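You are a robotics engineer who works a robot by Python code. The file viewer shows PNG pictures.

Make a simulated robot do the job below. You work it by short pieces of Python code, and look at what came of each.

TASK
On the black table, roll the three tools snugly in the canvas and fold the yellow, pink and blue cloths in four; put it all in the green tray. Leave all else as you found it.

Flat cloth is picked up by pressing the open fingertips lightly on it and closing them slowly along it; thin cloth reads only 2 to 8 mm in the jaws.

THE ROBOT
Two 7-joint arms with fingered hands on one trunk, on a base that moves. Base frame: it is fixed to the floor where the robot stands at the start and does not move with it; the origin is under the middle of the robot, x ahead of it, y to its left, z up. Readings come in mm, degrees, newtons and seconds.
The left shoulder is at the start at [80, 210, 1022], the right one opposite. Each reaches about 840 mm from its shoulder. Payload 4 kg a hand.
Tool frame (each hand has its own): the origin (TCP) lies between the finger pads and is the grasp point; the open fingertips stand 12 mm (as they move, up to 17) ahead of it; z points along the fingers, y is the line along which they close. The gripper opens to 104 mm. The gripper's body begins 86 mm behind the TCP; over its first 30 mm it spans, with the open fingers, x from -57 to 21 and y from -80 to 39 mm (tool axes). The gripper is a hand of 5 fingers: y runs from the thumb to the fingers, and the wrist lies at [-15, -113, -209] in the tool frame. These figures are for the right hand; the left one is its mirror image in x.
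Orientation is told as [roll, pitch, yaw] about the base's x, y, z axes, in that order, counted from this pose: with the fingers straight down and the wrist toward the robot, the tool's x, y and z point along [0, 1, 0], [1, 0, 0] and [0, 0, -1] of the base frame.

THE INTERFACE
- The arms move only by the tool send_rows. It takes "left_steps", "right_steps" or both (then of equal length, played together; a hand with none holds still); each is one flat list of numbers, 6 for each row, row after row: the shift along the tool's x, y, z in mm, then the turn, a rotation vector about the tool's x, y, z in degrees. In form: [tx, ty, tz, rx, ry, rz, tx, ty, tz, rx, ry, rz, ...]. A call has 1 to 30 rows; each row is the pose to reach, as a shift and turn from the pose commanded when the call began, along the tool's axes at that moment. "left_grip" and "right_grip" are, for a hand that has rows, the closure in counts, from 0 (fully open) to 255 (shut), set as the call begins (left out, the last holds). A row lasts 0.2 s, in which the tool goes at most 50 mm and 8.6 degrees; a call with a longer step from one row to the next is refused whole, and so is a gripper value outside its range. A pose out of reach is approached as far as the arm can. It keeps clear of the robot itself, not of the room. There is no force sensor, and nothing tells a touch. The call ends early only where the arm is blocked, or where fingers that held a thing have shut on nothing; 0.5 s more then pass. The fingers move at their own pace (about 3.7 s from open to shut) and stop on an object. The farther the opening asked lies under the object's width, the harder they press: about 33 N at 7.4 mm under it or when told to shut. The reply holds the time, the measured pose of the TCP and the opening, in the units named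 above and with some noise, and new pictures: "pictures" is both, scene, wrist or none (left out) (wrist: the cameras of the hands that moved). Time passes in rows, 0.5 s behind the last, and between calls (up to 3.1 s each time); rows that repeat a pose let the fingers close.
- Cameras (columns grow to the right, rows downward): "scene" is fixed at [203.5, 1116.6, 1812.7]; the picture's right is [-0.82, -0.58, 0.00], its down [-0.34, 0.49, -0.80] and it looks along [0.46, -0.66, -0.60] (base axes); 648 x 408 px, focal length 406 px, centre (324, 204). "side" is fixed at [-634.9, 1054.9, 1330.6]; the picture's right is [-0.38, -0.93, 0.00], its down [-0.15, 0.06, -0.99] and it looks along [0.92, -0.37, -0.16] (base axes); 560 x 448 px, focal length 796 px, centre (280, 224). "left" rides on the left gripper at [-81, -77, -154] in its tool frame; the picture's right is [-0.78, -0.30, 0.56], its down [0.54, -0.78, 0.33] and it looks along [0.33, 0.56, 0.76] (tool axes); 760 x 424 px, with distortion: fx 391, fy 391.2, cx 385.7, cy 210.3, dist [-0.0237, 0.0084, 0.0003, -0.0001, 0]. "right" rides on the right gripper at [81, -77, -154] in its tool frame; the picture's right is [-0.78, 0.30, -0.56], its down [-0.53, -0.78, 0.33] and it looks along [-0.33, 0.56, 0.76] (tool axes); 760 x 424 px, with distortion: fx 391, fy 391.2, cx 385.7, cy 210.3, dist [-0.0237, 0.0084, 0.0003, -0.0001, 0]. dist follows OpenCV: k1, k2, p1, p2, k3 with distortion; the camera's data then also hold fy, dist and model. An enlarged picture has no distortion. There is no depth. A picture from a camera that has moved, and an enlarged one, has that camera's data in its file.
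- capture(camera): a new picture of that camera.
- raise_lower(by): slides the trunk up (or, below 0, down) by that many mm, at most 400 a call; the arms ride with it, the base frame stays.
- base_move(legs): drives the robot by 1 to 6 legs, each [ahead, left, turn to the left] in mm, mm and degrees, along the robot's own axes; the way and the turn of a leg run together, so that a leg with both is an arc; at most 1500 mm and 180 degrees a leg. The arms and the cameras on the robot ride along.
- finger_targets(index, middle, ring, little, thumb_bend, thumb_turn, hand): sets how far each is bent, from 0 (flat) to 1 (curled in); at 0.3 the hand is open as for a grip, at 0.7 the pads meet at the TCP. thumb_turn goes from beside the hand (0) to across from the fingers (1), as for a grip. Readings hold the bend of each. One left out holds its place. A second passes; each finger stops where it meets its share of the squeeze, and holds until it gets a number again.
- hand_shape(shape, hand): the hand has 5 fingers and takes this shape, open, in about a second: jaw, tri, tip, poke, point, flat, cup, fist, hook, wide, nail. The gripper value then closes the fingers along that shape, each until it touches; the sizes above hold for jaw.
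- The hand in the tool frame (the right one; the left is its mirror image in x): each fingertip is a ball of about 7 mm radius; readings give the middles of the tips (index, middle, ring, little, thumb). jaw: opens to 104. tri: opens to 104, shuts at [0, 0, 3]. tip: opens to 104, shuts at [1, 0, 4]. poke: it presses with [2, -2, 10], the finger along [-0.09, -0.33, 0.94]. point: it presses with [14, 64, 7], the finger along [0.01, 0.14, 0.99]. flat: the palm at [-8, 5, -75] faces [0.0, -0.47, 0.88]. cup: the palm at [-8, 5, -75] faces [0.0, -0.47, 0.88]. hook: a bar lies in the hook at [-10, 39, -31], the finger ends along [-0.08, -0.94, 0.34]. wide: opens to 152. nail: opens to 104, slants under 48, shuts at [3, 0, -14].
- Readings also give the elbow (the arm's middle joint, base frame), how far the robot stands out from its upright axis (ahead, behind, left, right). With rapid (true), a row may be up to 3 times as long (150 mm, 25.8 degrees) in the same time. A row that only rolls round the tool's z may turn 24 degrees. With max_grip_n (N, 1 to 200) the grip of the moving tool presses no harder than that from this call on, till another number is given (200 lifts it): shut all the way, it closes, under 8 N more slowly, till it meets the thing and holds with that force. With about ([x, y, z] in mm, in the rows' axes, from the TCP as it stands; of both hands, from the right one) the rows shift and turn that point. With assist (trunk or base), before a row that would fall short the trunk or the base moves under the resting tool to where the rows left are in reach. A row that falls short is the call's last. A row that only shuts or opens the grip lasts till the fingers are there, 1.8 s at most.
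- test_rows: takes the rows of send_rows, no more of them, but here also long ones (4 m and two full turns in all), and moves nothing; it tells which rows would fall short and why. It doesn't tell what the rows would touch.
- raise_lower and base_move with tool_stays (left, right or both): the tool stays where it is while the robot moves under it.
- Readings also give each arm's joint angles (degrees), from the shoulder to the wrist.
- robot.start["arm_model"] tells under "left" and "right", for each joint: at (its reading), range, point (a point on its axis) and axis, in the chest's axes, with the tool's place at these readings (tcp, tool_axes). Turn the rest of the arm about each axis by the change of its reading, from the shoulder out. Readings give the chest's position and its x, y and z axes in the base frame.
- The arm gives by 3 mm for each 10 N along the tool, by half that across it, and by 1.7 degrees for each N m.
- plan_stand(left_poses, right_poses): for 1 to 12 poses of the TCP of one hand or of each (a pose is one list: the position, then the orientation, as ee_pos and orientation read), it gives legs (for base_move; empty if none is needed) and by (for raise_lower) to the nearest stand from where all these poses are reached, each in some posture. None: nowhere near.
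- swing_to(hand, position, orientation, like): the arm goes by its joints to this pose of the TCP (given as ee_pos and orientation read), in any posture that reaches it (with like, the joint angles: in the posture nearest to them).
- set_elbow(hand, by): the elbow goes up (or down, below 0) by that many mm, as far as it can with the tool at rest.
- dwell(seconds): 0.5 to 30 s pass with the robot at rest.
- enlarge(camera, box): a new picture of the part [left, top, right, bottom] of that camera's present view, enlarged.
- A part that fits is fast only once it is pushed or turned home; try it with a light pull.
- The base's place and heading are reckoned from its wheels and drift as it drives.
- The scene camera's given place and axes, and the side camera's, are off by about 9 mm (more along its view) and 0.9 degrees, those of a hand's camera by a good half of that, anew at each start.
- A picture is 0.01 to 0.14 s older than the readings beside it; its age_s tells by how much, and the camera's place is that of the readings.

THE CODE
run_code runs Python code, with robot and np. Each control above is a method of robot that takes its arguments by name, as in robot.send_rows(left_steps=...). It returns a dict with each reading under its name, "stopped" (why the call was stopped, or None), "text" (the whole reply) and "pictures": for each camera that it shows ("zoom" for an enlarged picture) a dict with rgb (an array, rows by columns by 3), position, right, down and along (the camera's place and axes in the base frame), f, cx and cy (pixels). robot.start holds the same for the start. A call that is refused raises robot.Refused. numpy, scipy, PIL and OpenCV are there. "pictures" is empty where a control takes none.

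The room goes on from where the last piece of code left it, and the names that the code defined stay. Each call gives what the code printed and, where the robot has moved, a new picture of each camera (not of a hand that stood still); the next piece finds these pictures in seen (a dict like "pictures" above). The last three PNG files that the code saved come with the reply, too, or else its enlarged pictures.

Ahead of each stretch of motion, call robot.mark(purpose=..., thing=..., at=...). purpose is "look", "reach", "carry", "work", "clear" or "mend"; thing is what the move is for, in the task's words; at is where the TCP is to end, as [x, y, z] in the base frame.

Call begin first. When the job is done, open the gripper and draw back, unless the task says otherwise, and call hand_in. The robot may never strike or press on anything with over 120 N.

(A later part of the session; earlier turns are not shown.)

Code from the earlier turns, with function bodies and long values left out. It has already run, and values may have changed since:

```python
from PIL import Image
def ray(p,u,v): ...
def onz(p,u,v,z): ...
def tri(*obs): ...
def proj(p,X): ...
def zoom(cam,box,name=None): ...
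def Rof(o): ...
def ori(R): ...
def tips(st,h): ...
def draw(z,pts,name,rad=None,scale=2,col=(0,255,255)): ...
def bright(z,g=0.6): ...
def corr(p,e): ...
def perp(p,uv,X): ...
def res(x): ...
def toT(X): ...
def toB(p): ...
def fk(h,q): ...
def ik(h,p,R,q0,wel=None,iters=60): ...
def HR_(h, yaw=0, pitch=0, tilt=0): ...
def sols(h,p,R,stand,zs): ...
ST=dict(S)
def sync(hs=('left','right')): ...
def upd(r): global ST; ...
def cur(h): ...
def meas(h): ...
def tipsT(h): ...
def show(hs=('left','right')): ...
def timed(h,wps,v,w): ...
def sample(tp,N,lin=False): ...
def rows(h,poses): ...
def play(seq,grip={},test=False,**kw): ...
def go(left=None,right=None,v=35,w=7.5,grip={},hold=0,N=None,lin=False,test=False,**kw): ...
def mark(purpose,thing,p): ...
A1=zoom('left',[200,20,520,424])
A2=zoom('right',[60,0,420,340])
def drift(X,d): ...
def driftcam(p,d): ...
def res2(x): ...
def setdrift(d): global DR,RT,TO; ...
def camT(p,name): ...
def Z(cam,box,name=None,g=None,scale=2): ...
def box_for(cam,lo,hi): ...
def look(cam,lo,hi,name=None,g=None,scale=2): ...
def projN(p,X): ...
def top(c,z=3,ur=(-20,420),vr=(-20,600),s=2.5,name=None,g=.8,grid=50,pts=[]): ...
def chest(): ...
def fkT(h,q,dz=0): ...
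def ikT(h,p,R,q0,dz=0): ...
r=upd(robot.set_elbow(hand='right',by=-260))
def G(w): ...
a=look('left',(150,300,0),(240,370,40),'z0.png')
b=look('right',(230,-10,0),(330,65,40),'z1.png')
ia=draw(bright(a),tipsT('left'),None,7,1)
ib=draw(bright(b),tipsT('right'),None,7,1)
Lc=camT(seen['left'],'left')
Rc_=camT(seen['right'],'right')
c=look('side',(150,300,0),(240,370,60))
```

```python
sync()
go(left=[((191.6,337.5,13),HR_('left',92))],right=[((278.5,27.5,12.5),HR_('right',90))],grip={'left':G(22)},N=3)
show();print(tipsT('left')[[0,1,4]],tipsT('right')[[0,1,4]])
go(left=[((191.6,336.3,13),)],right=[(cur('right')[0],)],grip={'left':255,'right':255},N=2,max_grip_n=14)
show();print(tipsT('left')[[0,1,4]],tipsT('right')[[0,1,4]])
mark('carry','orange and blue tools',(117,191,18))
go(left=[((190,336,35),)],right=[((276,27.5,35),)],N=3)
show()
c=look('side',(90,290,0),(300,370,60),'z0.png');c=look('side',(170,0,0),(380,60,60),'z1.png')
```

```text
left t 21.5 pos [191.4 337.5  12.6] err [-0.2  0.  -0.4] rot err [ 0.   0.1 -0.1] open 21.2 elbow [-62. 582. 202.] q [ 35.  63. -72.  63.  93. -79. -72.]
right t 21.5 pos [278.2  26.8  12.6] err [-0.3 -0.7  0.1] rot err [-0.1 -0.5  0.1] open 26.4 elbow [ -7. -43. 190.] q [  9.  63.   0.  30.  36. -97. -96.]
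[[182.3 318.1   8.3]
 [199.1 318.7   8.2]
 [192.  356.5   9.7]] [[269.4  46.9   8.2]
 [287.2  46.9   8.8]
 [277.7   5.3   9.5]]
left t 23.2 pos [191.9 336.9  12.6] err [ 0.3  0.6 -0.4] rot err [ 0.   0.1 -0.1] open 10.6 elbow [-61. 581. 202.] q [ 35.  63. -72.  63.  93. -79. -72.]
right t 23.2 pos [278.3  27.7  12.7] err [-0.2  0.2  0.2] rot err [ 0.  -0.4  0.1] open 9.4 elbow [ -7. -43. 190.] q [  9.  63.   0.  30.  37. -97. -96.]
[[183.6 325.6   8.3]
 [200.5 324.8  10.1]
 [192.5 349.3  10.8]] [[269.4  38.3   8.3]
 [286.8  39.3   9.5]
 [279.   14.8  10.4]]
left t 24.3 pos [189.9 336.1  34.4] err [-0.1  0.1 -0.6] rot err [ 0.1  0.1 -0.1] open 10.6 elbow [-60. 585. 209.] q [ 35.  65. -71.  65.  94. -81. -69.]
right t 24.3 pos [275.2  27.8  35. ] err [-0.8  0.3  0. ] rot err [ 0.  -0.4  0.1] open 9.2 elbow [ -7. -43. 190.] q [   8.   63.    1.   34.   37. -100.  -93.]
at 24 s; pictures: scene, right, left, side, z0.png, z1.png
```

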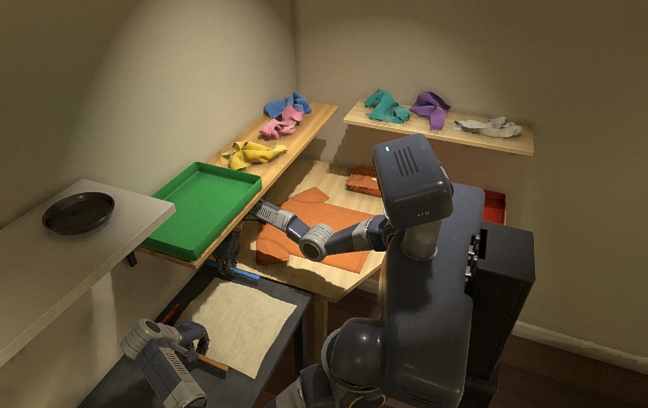

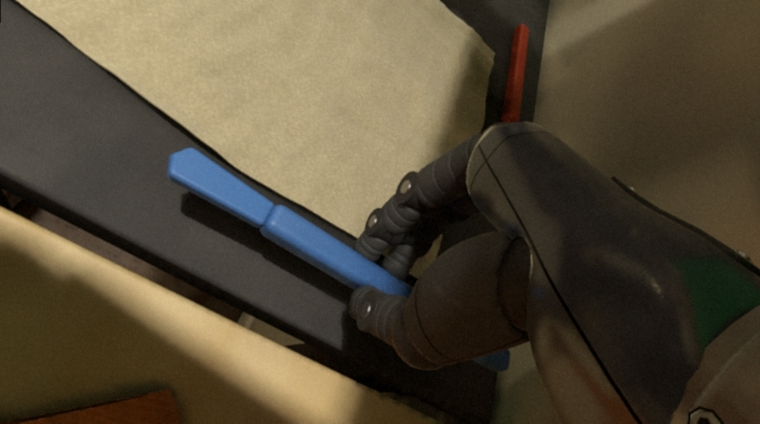

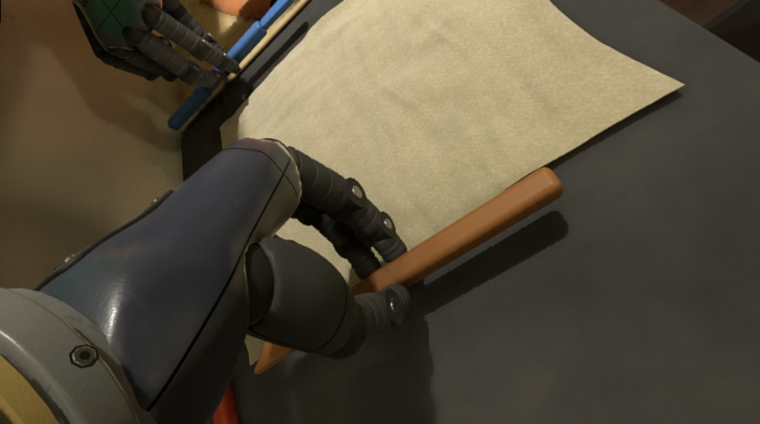

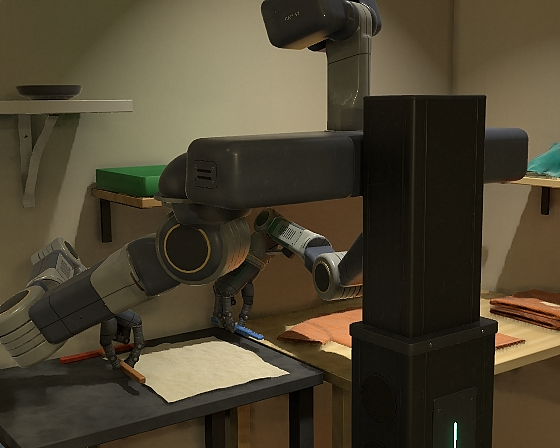

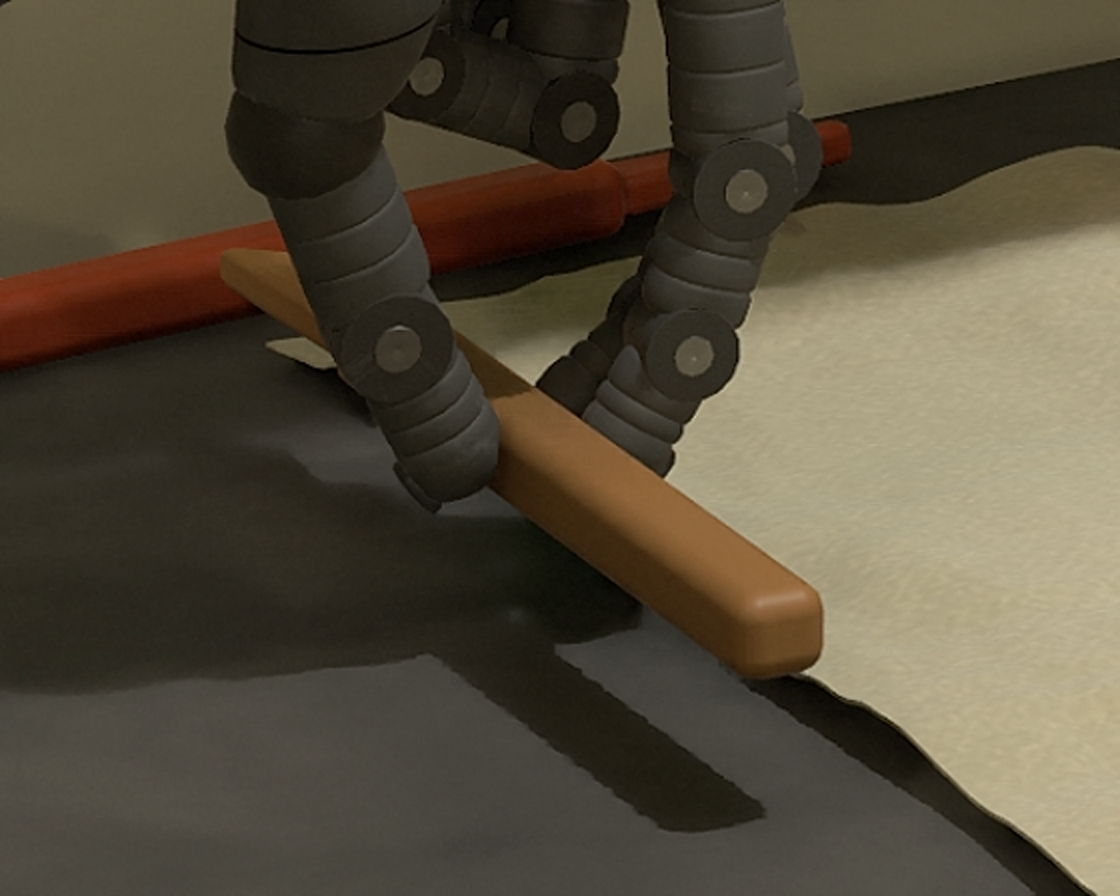

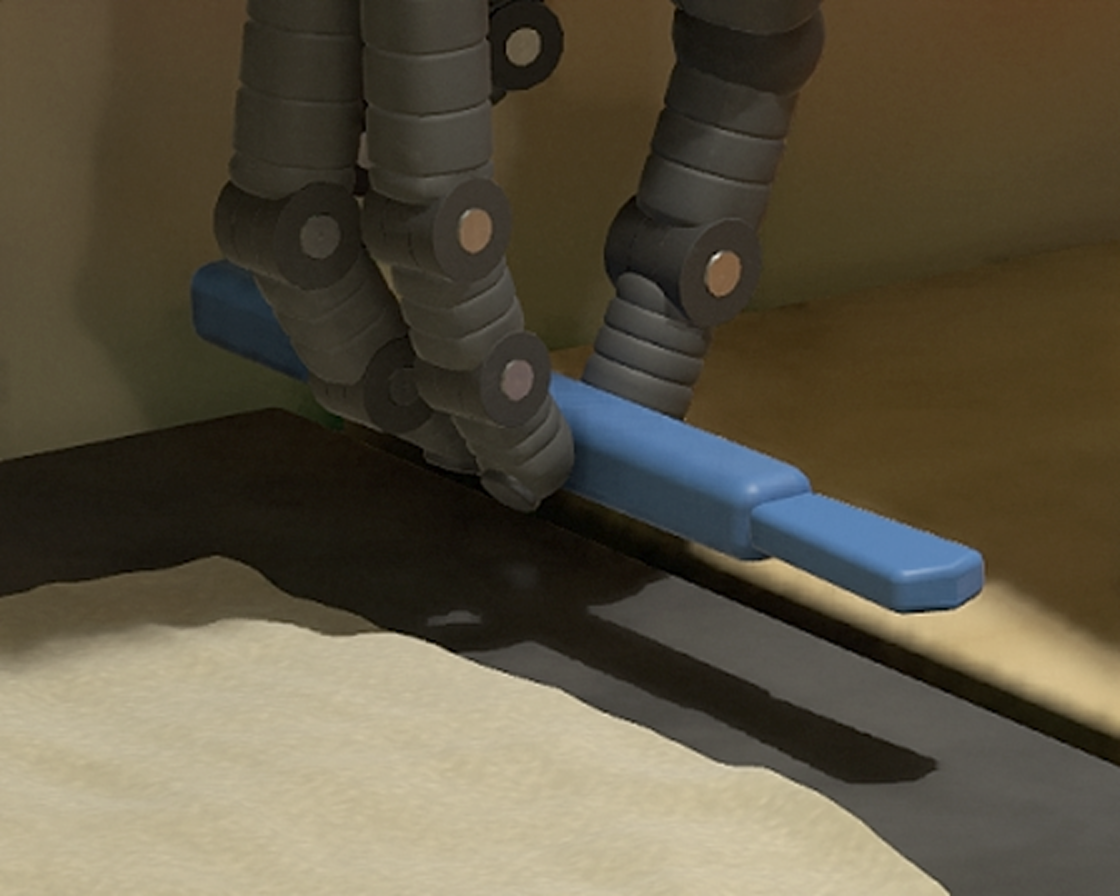

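```python
mark('carry','orange tool',(114,188,16))
go(left=[((140,250,38),HR_('left',35)),((114,190,28),HR_('left',0)),((114,188,16),None,7)],right=[((205,10,38),HR_('right',55))],v=25,w=6.5)
show()
a=Z('left',[100,0,660,424]);top(a,z=13,ur=(0,220),vr=(40,340),s=4,grid=20,name='z0.png',pts=tipsT('left')[[0,1,4]])
c=look('side',(100,80,0),(130,300,50),'z1.png')
```

```text
left t 28.4 pos [112.8 188.1  16.3] err [-1.2  0.1  0.3] rot err [-0.1  0.  -0. ] open 10.6 elbow [-55. 487. 142.] q [ 14.  49. -80. 100.  14. -93.  71.]
right t 28.4 pos [204.4   9.9  37.7] err [-0.6 -0.1 -0.3] rot err [-0.1 -0.1  0.2] open 9.2 elbow [-99. -25.  91.] q [   8.   37.    7.   81.   31. -101.  -58.]
at 28 s; pictures: scene, right, left, side, z0.png, z1.png
```

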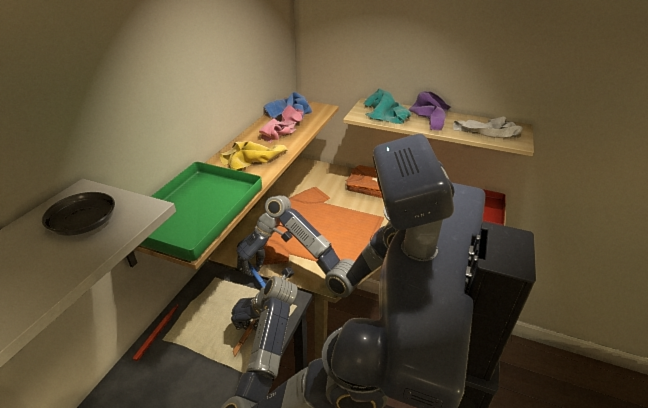

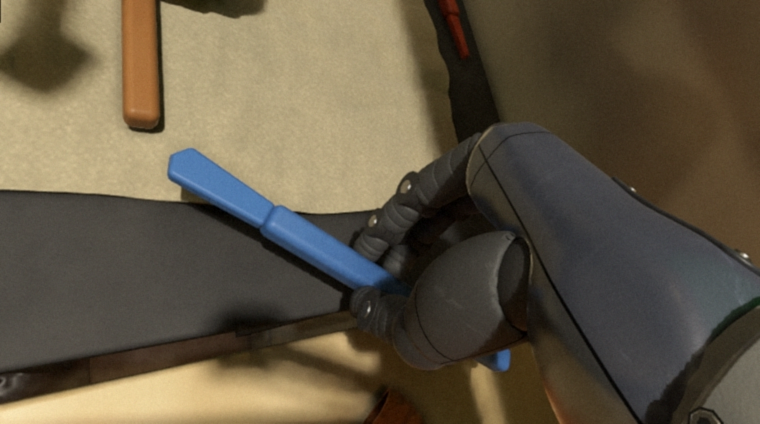

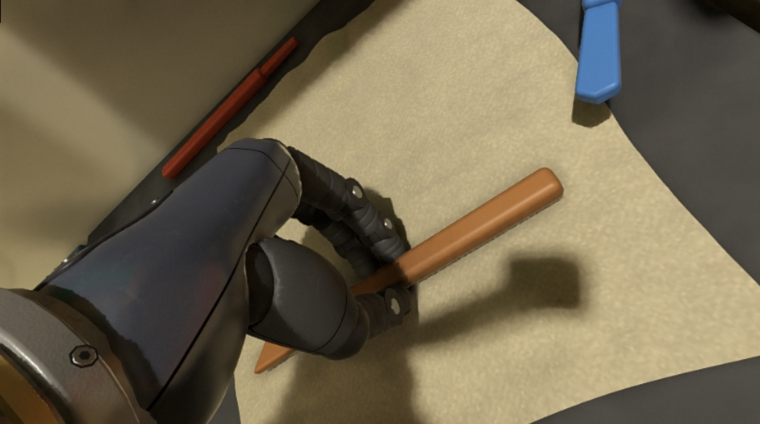

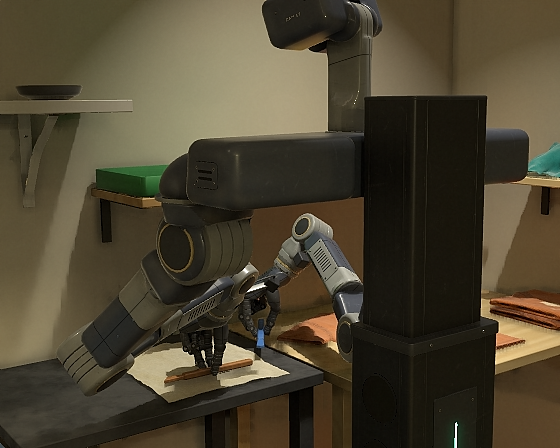

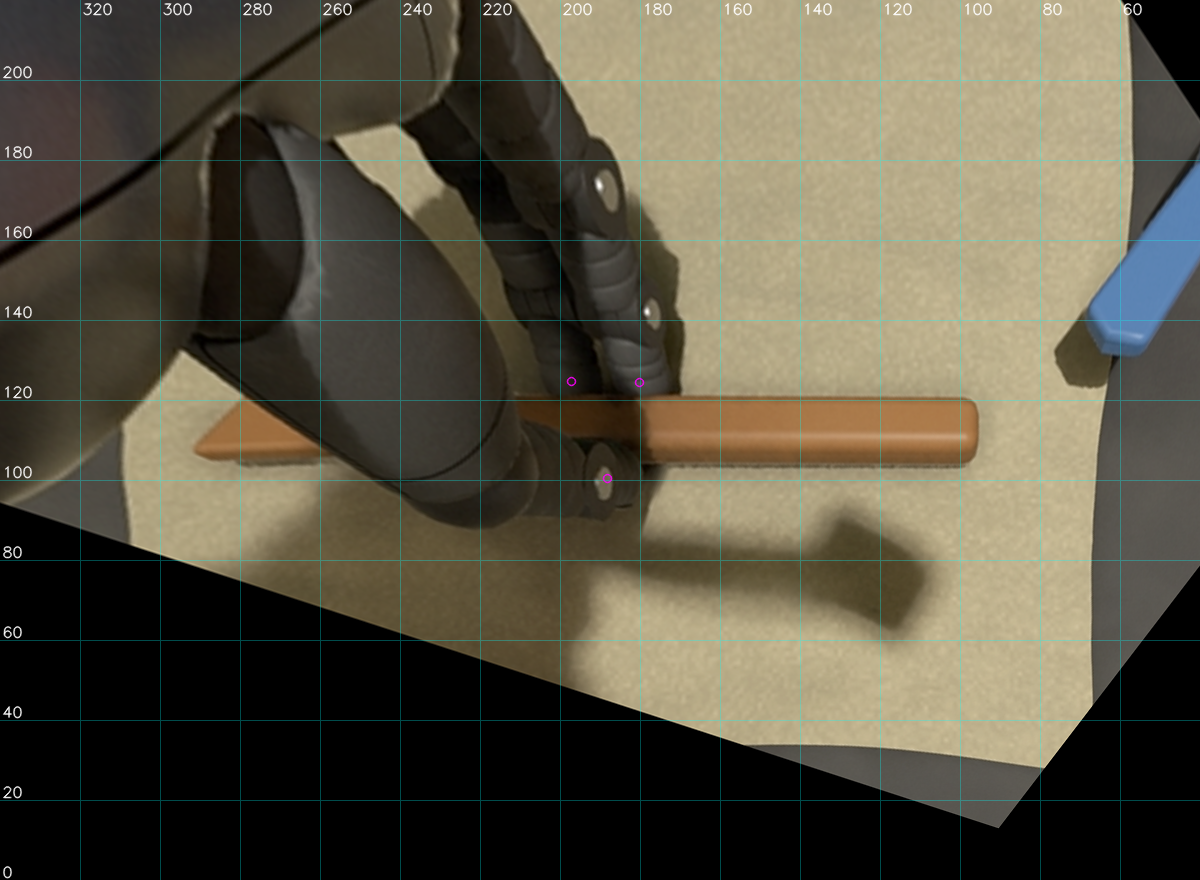

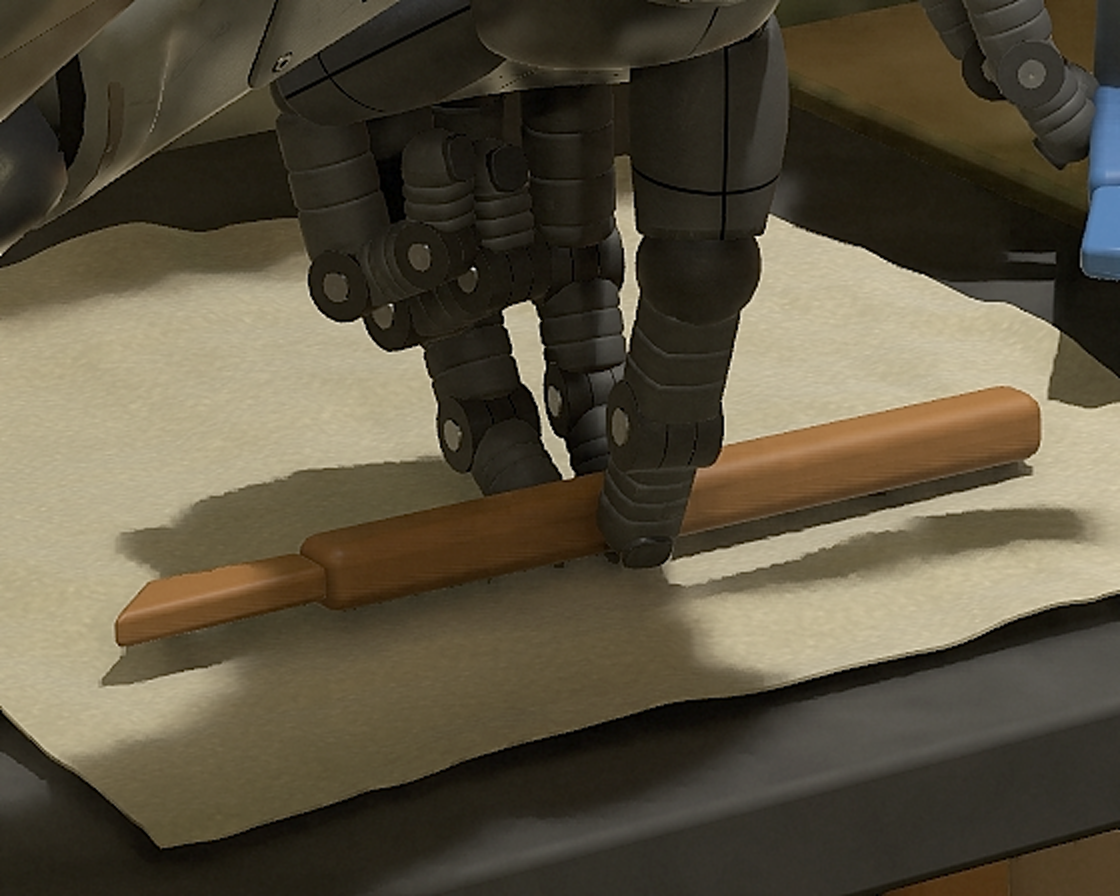

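```python
print(ST['t'],cur('left')[0],cur('right')[0])
go(left=[((114,188,14.8),)],N=1)
mark('clear','orange tool',(114,188,35))
go(left=[(cur('left')[0],)],grip={'left':G(24)},N=2)
mark('carry','blue tool',(127.5,187,25))
go(left=[((118,195,36),),((200,280,48),HR_('left',0,6)),((325,302,34),HR_('left',-2.4,8))],
   right=[((195,20,42),HR_('right',42)),((160,70,44),HR_('right',12)),((131,160,42),HR_('right',0)),((130,187,34),HR_('right',0),15)],v=22,w=6)
show()
a=Z('right',[100,0,660,424]);top(a,z=15,ur=(40,220),vr=(40,340),s=4,grid=20,name='z0.png',pts=tipsT('right')[[0,1,4]])
c=look('side',(100,80,0),(130,300,50),'z1.png')
b=Z('left',[100,0,660,424]);top(b,z=11,ur=(280,420),vr=(170,420),s=4,grid=20,name='z2.png',pts=tipsT('left')[[0,1,4]])
```

```text
28.4 [114. 188.  16.] [205.  10.  38.]
left t 34.5 pos [324.3 302.3  33.3] err [-0.7  0.3 -0.7] rot err [-0.2  0.1 -0.2] open 24.2 elbow [-32. 523. 191.] q [ 20.  61. -71.  69.  23. -63.  51.]
right t 34.5 pos [129.  187.9  34. ] err [-1.   0.9  0. ] rot err [-0.2 -0.3  0.3] open 9.2 elbow [-180.   34.   57.] q [-27.  22.  -7. 103. -18. -92.  28.]
at 35 s; pictures: scene, right, left, side, z0.png, z1.png, z2.png
```

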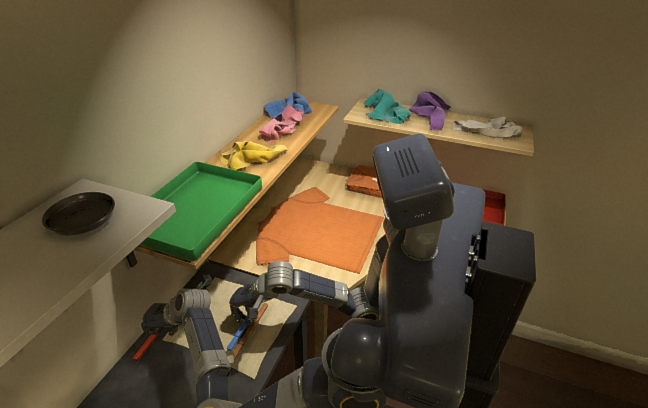

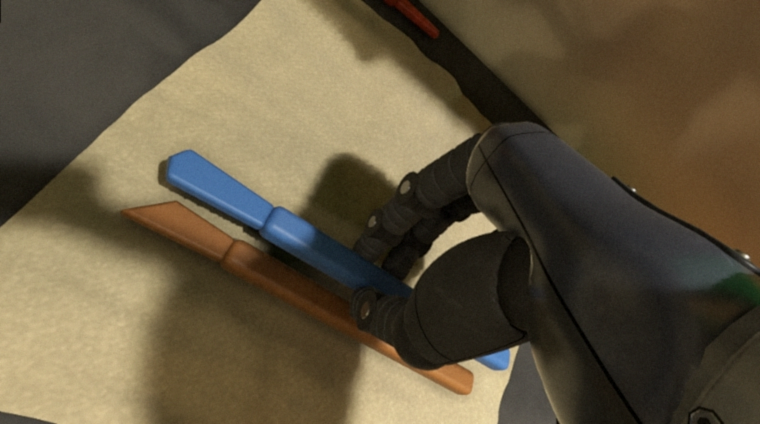

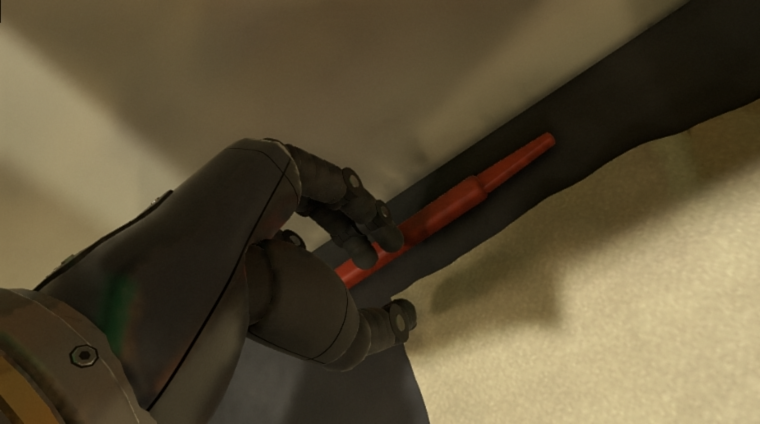

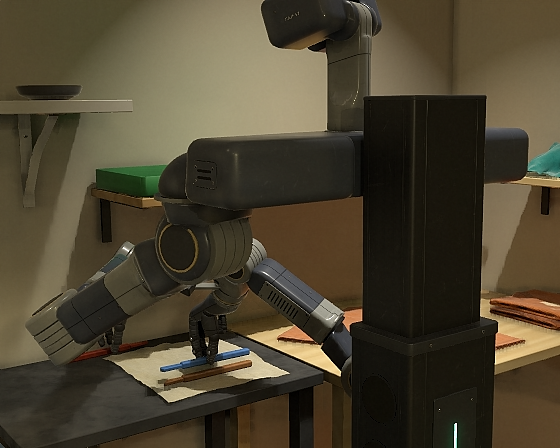

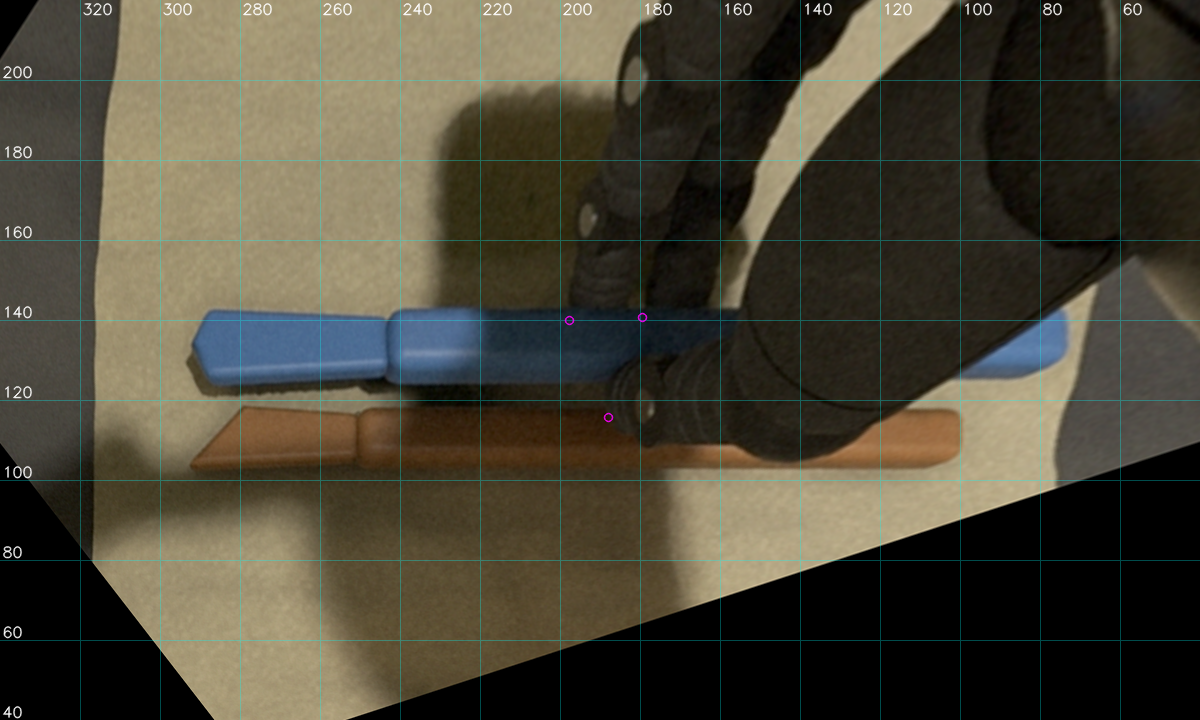

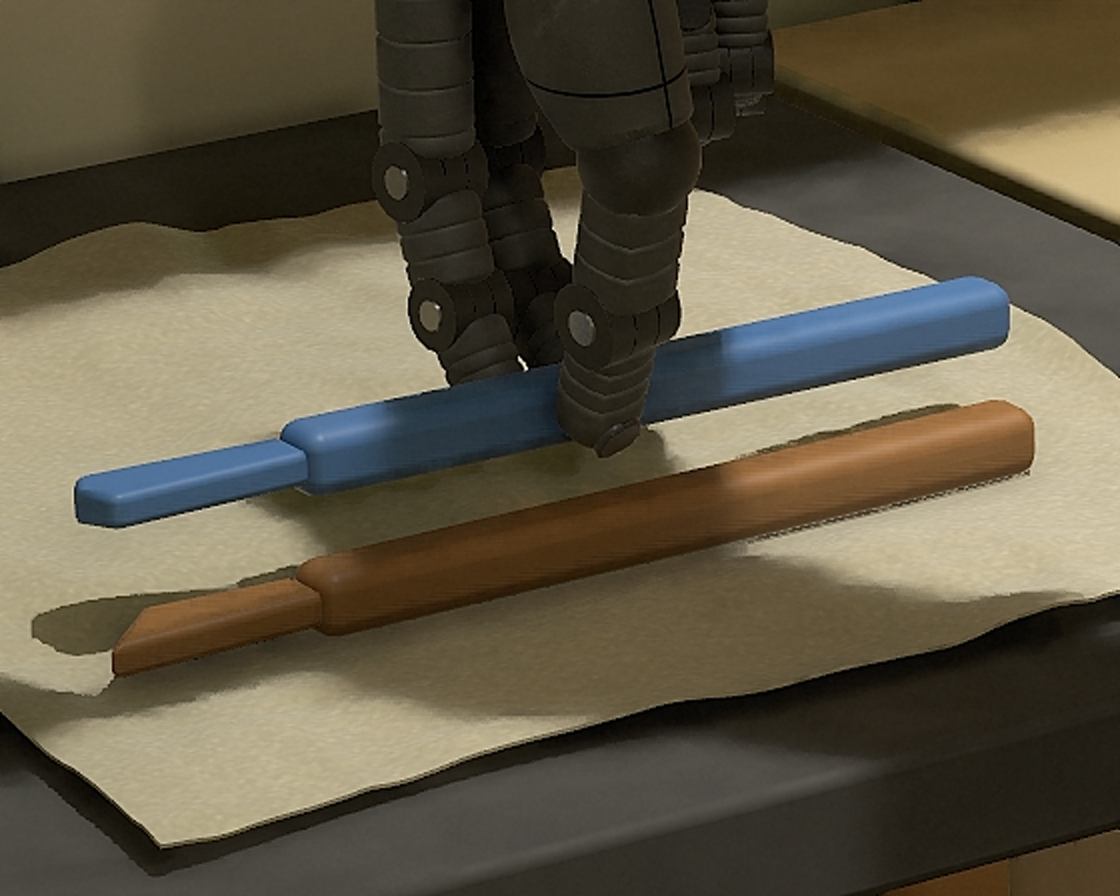

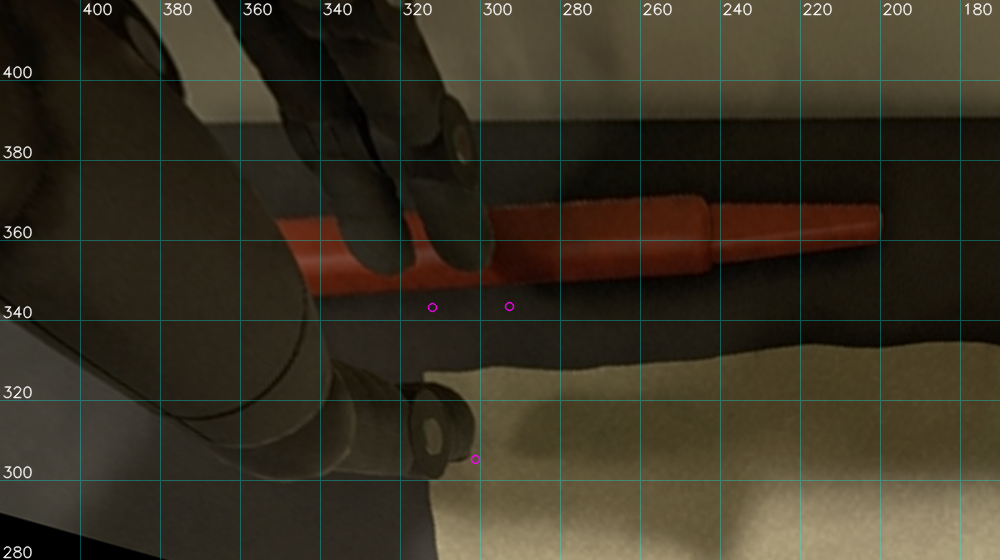

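```python
sync()
mark('carry','blue tool',(128,190,25.5))
go(left=[((352,303,32),HR_('left',-2.6,6)),((359.5,303,24),HR_('left',-2.6,5)),((359.5,303,12.7),None,8)],right=[((128.2,190,25.5),HR_('right',0))],grip={'left':G(22)},v=15)
show();print(tipsT('left')[[0,1,4]],tipsT('right')[[0,1,4]])
mark('reach','red tool',(359.5,303,12.7))
go(left=[(cur('left')[0],)],right=[(cur('right')[0],)],grip={'left':255,'right':G(22)},N=2,max_grip_n=14)
show()
mark('carry','red tool',(120,191,28))
go(left=[((352,303,32),HR_('left',-2,3)),((240,270,46),HR_('left',0,0))],right=[((126,185,45),),((80,110,55),HR_('right',10)),((45,45,50),HR_('right',20))],v=22)
show()
a=look('scene',(90,80,0),(150,310,20),'z0.png');top(a,z=14,ur=(40,220),vr=(40,340),s=4,grid=20,name='z1.png')
c=look('side',(100,80,0),(130,300,50),'z2.png')
```

```text
left t 36.5 pos [355.4 302.3  16.1] err [-4.1 -0.7  3.4] rot err [ 0.1 -1.4  0.6] open 20.6 elbow [-16. 495. 200.] q [ 14.  63. -69.  55.  26. -58.  48.]
right t 36.5 pos [128.8 188.7  25.8] err [ 0.6 -1.3  0.3] rot err [ 0.3 -0.2 -0.2] open 9.4 elbow [-183.   33.   56.] q [-27.  21.  -6. 101. -17. -91.  29.]
[[374.6 294.6  13.9]
 [372.7 311.9  13.5]
 [337.1 301.6  10.9]] [[138.  197.8  21.9]
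 [140.4 180.2  22.5]
 [114.6 187.3  22.4]]
left t 38.2 pos [359.7 303.3  13.7] err [0.2 0.3 1. ] rot err [0.1 0.1 0.3] open 7.2 elbow [-13. 494. 203.] q [ 13.  64. -68.  53.  28. -58.  45.]
right t 38.2 pos [129.7 188.4  25.1] err [ 1.5 -1.6 -0.4] rot err [ 0.3 -0.  -0.2] open 24.6 elbow [-183.   33.   56.] q [-27.  21.  -6. 102. -18. -91.  29.]
left t 41.1 pos [240.2 269.6  46.2] err [ 0.2 -0.4  0.2] rot err [0.4 0.2 0.4] open 7.2 elbow [-36. 526. 185.] q [ 21.  60. -72.  83.  27. -80.  53.]
right t 41.1 pos [44.6 43.9 48.7] err [-0.4 -1.1 -1.3] rot err [ 0.4 -0.1 -0.4] open 22.0 elbow [-269.   -4.   41.] q [ -6.   3.   8. 130.  12. -97. -15.]
at 41 s; pictures: scene, right, left, side, z0.png, z1.png, z2.png
```

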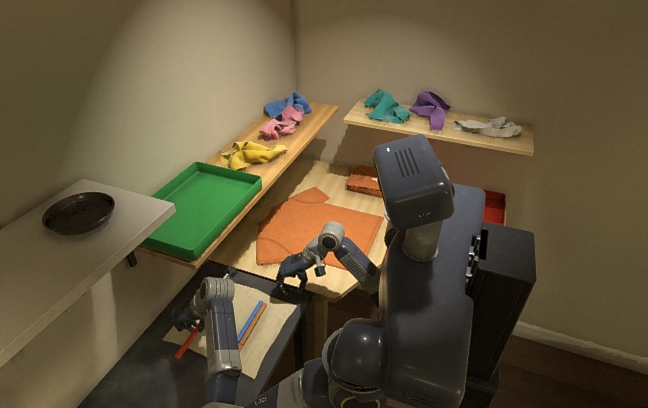

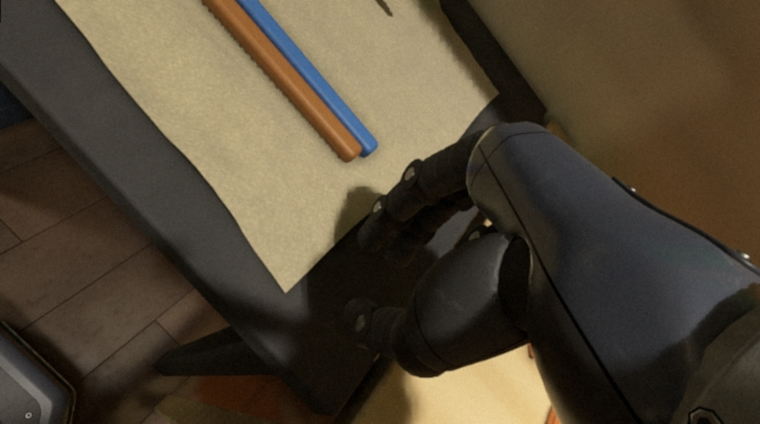

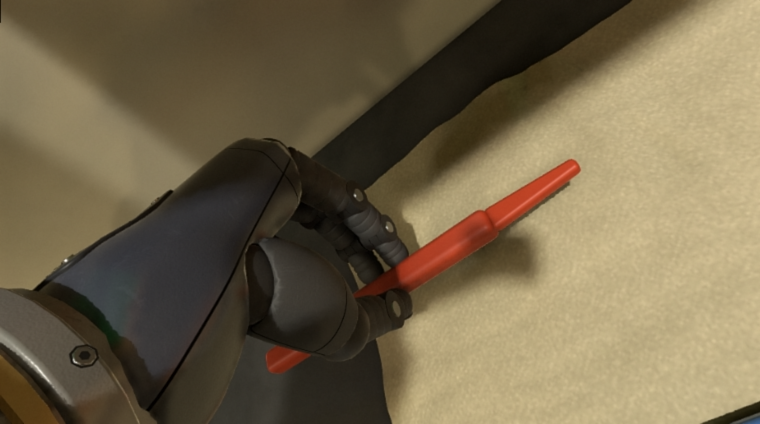

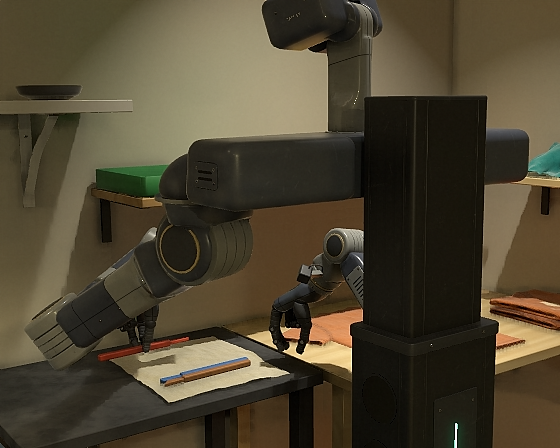

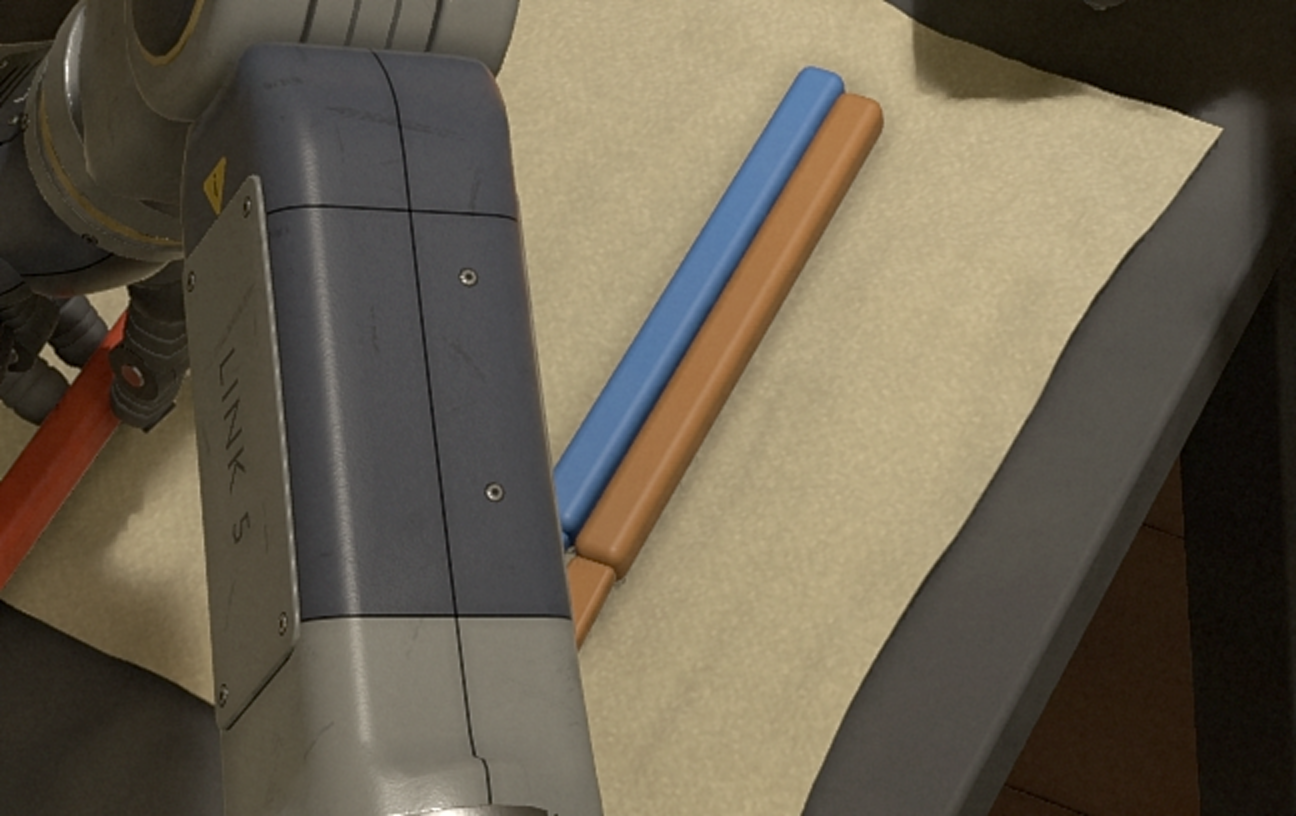

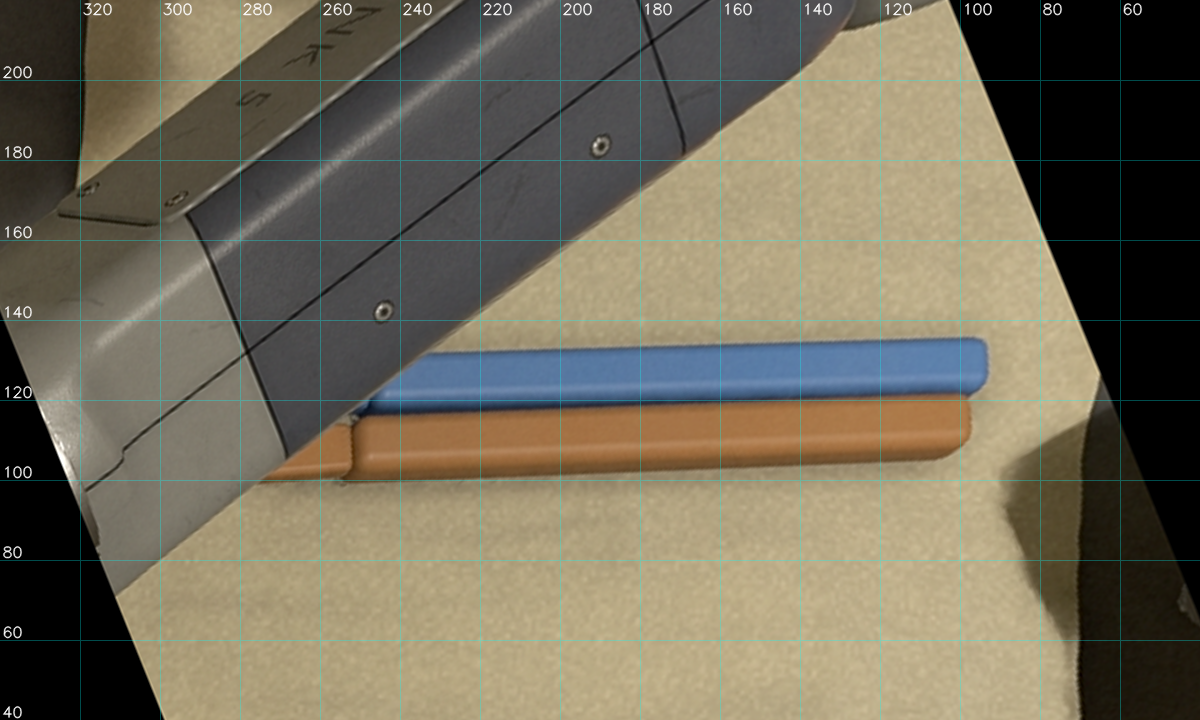

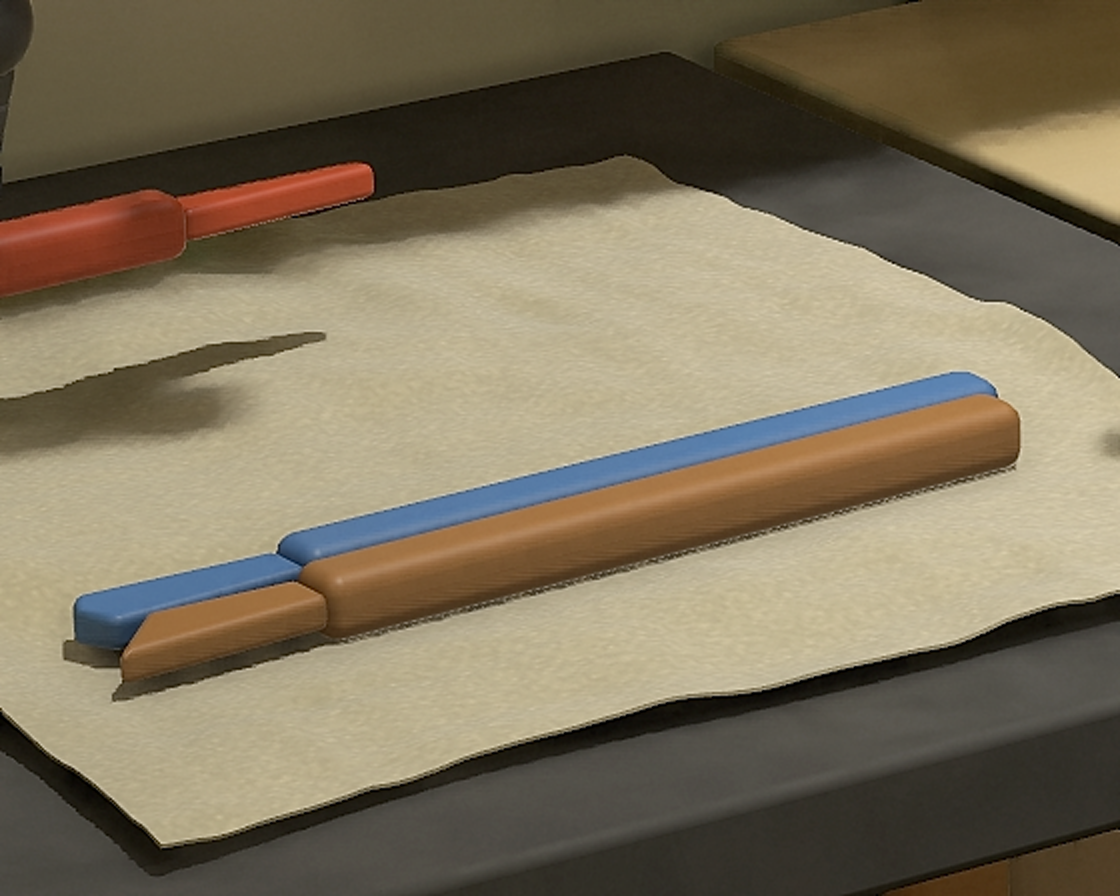

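```python
b=Z('left',[200,100,640,424]);
print('red in hand',onz(camT(seen['left'],'left'),574,165,42),onz(camT(seen['left'],'left'),275,358,44),meas('left')[0])
sync()
mark('carry','red tool',(119.5,196,30))
go(left=[((160,215,48),HR_('left',-1.5,0)),((121,197,42),HR_('left',-1.7,0)),((119.8,196,30.5),None,7)],v=25)
show()
a=Z('left',[100,0,660,424]);top(a,z=27,ur=(60,180),vr=(40,340),s=4,grid=20,name='z0.png',pts=tipsT('left')[[0,1,4]])
c=look('side',(100,80,0),(130,300,50),'z1.png')
d=Z('right',[100,0,460,260],'z2.png')
```

```text
red in hand [242.  168.6  42. ] [235.6 354.5  44. ] [240.2 269.6  46.2]
left t 43.1 pos [119.8 195.9  30. ] err [ 0.  -0.1 -0.5] rot err [-0.2 -0.  -0.2] open 7.2 elbow [-47. 493. 154.] q [ 14.  52. -80. 100.  16. -94.  72.]
right t 43.1 pos [44.4 44.1 48.6] err [-0.3  0.2 -0.1] rot err [ 0.   0.  -0.1] open 22.0 elbow [-270.   -5.   42.] q [ -6.   3.   8. 129.  12. -96. -15.]
at 43 s; pictures: scene, left, side, z0.png, z1.png, z2.png
```

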